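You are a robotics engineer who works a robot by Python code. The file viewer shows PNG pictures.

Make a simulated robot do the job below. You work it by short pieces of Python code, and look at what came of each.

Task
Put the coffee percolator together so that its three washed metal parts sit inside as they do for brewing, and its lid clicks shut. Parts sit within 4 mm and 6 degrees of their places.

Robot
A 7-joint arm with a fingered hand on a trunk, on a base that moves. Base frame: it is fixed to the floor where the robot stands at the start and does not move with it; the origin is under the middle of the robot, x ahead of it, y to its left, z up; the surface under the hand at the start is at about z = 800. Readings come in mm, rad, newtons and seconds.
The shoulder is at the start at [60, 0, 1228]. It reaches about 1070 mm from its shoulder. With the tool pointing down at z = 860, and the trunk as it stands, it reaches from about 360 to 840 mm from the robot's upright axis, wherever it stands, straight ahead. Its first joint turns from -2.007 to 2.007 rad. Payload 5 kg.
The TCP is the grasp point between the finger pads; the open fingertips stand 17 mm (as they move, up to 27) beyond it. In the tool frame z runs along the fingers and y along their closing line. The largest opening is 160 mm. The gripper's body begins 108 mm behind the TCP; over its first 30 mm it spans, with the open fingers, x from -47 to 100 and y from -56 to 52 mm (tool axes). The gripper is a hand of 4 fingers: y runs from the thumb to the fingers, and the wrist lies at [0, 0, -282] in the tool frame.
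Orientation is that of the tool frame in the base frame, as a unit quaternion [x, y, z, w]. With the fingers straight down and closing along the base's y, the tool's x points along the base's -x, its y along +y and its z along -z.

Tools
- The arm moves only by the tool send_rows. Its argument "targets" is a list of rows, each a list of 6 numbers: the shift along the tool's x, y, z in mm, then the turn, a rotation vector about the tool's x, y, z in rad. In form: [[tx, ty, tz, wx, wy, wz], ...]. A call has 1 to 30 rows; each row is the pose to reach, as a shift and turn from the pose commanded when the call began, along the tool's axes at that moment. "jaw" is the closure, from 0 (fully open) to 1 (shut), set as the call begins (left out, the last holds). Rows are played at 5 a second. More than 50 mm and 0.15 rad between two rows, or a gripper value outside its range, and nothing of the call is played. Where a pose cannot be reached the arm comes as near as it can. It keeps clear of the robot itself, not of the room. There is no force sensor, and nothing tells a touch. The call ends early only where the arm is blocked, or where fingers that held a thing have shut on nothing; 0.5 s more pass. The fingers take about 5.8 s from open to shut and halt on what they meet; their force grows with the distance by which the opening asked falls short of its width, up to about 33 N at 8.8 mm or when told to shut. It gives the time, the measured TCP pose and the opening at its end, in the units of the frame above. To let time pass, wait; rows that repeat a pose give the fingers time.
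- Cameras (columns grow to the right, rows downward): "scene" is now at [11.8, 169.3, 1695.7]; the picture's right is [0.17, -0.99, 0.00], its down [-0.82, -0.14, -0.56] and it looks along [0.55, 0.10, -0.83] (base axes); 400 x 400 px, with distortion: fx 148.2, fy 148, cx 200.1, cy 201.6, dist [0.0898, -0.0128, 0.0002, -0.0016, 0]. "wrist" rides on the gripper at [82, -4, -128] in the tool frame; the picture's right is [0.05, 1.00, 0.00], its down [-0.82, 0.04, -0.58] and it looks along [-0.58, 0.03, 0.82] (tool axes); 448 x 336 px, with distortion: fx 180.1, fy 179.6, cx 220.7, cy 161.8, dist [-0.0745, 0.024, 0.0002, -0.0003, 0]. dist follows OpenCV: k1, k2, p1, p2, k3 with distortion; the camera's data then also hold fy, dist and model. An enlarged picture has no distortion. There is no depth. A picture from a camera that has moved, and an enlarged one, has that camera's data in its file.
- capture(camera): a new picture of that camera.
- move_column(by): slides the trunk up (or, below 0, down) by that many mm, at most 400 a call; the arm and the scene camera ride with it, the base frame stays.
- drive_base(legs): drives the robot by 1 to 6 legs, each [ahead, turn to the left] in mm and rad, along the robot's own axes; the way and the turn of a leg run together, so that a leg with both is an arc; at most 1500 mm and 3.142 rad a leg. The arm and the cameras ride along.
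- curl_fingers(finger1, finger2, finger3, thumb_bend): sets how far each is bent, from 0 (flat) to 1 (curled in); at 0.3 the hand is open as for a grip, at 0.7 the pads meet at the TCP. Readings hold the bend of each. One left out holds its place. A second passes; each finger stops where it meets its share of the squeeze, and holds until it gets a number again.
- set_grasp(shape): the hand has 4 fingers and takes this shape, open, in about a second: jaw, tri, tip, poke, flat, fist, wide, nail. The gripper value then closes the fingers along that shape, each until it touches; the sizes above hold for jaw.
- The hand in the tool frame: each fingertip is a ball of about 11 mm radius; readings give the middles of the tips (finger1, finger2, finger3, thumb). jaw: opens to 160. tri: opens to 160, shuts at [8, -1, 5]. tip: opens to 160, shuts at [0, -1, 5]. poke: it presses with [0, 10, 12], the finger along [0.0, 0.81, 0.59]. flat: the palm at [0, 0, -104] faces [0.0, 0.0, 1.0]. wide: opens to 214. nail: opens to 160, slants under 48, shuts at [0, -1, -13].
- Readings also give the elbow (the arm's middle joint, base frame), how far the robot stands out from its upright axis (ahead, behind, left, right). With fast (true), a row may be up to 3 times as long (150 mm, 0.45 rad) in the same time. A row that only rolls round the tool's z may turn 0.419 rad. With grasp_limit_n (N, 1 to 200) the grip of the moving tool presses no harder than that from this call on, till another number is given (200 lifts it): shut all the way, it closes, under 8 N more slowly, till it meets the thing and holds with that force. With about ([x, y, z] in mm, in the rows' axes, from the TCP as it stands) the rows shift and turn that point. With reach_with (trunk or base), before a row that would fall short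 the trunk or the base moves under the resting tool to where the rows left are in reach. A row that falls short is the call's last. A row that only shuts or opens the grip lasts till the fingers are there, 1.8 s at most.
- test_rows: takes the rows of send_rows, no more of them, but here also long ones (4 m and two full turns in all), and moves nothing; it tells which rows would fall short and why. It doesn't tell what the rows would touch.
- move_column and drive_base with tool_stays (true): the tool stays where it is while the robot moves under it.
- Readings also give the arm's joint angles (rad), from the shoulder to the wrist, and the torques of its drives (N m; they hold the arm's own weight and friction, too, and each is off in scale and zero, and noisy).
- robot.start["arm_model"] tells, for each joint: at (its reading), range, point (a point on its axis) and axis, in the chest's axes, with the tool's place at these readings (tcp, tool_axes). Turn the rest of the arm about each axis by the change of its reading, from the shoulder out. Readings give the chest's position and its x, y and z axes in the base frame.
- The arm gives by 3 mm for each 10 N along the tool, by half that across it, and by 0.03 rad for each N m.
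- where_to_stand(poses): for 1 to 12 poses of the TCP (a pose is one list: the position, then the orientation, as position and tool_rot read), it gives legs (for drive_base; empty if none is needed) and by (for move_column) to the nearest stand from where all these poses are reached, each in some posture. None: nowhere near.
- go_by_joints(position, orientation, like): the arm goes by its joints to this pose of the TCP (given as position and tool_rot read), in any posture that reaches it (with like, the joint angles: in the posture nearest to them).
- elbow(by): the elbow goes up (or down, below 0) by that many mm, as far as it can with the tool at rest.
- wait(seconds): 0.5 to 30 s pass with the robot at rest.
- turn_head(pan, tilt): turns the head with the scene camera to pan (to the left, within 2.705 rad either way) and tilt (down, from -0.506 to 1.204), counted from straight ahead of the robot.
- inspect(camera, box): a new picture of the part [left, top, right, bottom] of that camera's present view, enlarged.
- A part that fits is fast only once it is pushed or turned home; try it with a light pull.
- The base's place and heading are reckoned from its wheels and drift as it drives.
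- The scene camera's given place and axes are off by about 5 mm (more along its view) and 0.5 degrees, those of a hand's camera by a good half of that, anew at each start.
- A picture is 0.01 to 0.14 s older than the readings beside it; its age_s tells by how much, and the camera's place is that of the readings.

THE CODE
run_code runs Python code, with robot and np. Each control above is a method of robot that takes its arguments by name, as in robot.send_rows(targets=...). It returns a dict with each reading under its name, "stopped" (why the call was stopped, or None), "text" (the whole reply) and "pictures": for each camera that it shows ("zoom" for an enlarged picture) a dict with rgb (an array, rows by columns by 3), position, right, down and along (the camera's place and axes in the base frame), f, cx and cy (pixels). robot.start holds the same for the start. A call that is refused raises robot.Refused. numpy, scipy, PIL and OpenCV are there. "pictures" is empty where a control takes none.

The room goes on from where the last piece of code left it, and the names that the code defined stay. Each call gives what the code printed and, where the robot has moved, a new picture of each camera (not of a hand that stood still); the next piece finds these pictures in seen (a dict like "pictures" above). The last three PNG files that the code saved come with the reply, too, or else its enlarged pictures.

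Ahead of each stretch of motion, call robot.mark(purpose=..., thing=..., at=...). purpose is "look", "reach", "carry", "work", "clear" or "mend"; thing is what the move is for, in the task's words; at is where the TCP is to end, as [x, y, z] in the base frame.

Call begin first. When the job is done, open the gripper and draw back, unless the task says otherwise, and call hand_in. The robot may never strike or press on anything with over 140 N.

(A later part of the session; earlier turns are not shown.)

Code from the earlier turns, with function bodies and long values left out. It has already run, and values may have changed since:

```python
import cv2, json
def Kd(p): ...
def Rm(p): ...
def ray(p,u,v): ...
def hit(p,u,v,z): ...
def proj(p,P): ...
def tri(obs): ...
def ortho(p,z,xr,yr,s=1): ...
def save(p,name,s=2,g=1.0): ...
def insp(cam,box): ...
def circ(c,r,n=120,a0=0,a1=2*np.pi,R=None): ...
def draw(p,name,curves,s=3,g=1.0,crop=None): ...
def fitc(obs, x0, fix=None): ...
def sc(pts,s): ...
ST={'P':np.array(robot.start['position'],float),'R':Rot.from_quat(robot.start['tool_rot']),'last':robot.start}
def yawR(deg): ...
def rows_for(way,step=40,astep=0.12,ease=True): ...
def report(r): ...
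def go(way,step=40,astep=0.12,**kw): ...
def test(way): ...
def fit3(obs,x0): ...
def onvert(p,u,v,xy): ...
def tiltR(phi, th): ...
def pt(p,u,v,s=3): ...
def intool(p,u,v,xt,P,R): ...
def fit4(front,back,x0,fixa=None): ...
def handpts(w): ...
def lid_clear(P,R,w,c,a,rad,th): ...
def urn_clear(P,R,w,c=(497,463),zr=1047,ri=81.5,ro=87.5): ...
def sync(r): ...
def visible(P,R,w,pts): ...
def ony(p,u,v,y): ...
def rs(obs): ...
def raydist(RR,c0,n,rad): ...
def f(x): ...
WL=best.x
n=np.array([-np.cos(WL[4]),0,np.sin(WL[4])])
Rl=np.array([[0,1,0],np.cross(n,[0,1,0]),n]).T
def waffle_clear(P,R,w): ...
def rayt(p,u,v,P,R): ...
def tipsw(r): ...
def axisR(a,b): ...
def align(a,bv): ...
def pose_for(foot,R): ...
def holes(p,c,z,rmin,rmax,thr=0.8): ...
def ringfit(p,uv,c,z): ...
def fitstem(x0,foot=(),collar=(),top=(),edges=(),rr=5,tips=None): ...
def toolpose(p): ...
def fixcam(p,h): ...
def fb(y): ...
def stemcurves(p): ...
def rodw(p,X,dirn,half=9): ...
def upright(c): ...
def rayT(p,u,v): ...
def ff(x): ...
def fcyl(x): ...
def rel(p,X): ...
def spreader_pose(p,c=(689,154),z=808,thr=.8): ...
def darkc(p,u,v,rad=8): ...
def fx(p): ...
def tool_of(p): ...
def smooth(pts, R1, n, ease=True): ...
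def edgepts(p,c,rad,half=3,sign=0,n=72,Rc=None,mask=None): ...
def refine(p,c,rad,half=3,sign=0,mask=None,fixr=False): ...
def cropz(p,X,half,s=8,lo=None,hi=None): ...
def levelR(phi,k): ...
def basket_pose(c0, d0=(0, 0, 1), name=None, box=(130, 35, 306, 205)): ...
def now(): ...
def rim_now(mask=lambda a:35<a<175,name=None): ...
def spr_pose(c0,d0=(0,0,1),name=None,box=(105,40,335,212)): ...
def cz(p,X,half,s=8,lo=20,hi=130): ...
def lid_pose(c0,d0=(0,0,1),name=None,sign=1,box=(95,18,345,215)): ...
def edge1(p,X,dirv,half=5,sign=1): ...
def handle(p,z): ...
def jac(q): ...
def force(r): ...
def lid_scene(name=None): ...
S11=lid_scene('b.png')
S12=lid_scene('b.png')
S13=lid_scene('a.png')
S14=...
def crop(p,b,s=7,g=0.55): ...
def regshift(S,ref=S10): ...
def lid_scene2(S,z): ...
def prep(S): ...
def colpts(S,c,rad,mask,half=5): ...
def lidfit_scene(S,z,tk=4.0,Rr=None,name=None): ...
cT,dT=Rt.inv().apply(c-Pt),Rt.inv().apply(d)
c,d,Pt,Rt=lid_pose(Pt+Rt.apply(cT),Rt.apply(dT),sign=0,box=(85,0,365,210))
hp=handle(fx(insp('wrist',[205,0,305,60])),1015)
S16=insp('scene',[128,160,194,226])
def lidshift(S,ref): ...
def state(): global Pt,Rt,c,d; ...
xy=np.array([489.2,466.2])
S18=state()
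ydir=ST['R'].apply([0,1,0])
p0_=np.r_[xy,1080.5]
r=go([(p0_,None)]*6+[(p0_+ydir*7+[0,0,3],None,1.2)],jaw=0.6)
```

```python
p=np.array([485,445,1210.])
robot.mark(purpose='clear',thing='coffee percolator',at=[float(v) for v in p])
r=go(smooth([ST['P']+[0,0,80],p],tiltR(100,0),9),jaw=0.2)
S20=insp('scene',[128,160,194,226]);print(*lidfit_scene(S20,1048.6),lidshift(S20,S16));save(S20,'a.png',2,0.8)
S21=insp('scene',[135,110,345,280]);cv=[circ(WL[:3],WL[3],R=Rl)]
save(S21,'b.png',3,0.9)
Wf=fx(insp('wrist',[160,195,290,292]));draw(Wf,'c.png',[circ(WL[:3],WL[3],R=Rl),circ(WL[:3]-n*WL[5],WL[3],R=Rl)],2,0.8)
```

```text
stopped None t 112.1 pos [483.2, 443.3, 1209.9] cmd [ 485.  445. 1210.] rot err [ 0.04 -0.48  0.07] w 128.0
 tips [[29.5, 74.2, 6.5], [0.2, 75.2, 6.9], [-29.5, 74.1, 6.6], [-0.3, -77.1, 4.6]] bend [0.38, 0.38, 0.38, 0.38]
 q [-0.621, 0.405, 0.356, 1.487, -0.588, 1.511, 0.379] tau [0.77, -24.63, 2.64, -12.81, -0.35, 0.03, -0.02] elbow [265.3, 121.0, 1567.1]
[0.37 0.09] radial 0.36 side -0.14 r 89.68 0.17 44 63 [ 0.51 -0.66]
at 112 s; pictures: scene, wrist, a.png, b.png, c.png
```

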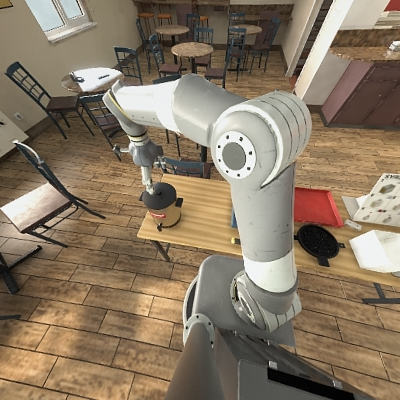

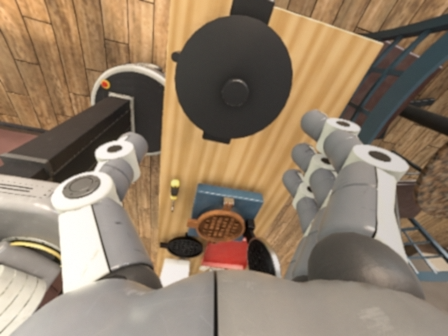

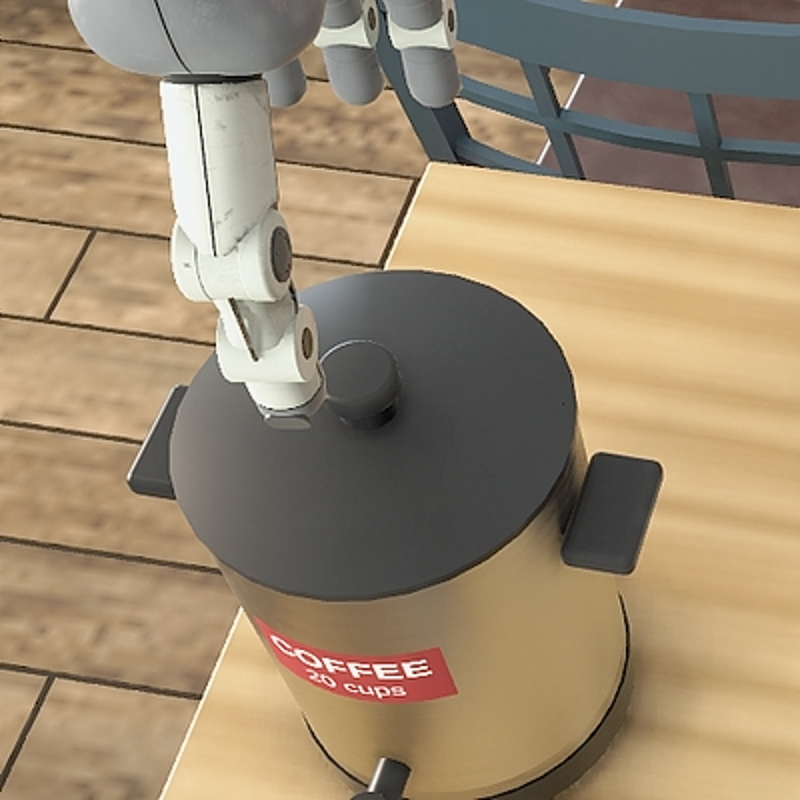

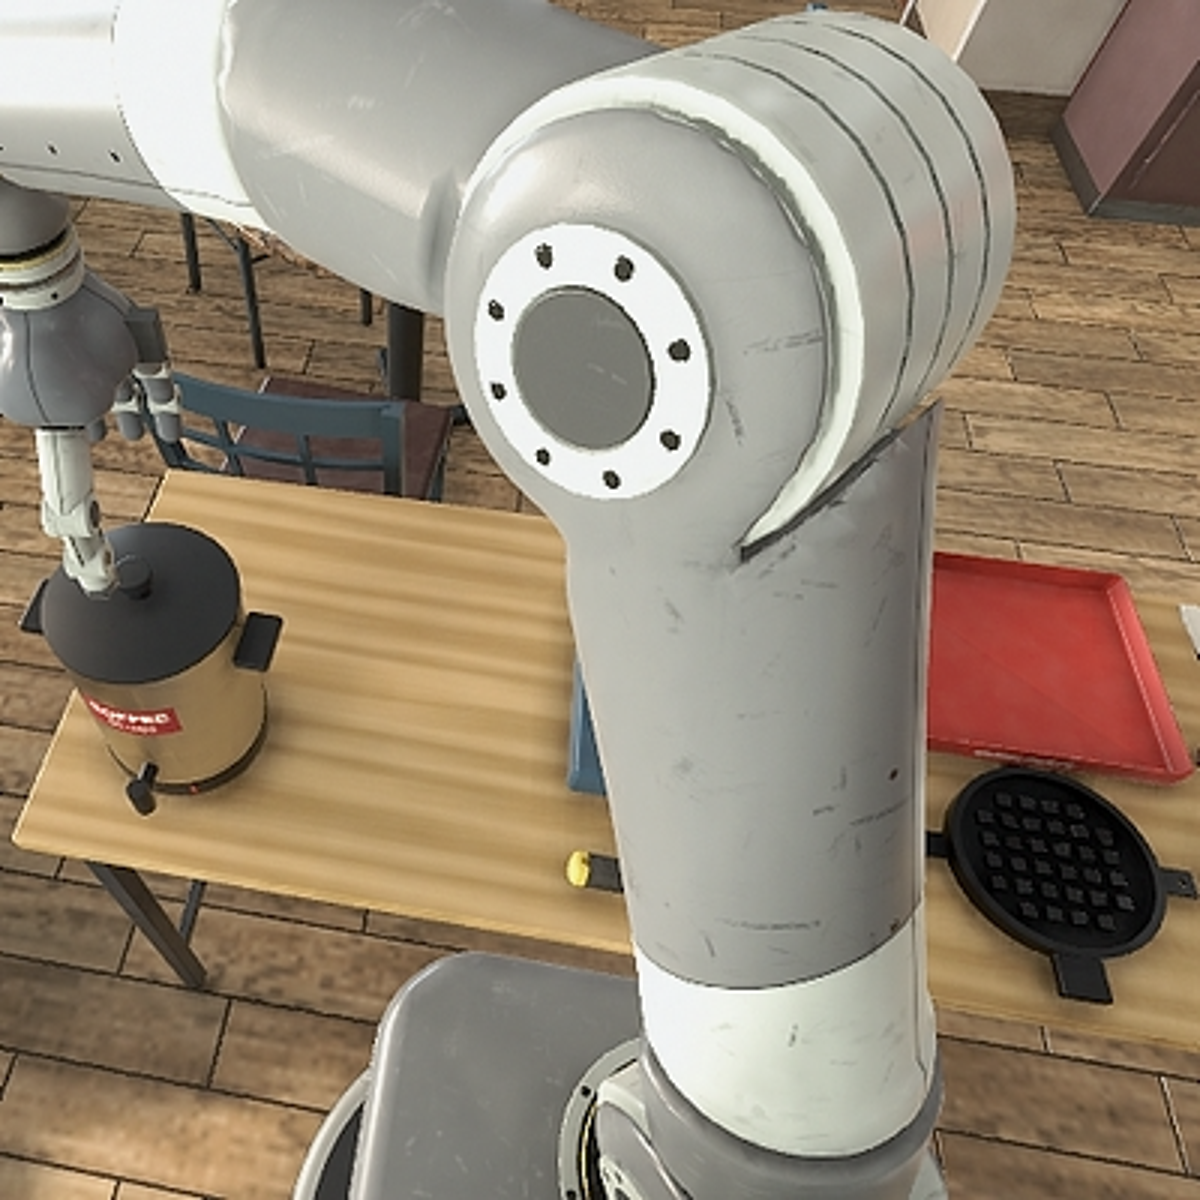

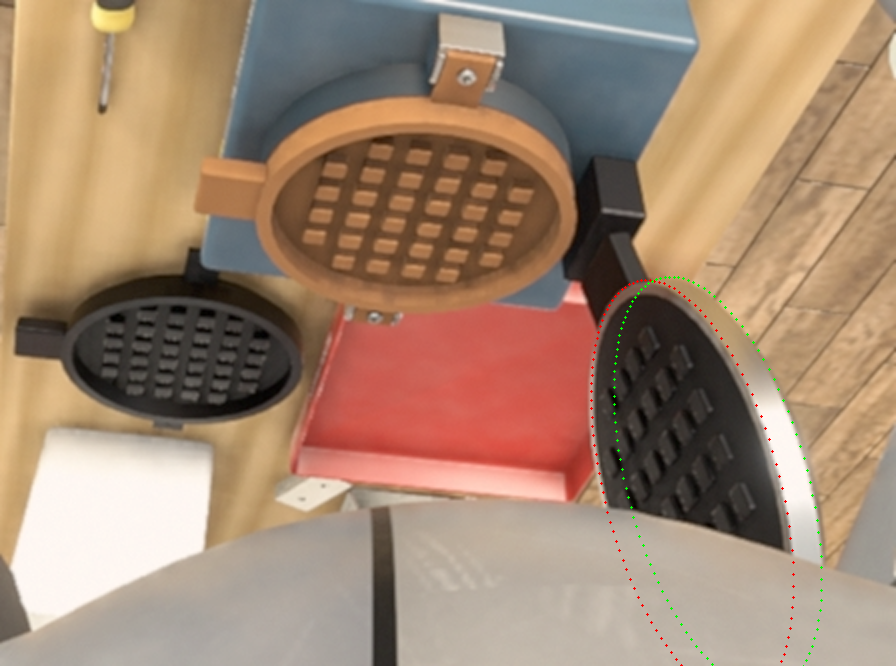

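Request:
hand_in()

```text
Handed in.
```

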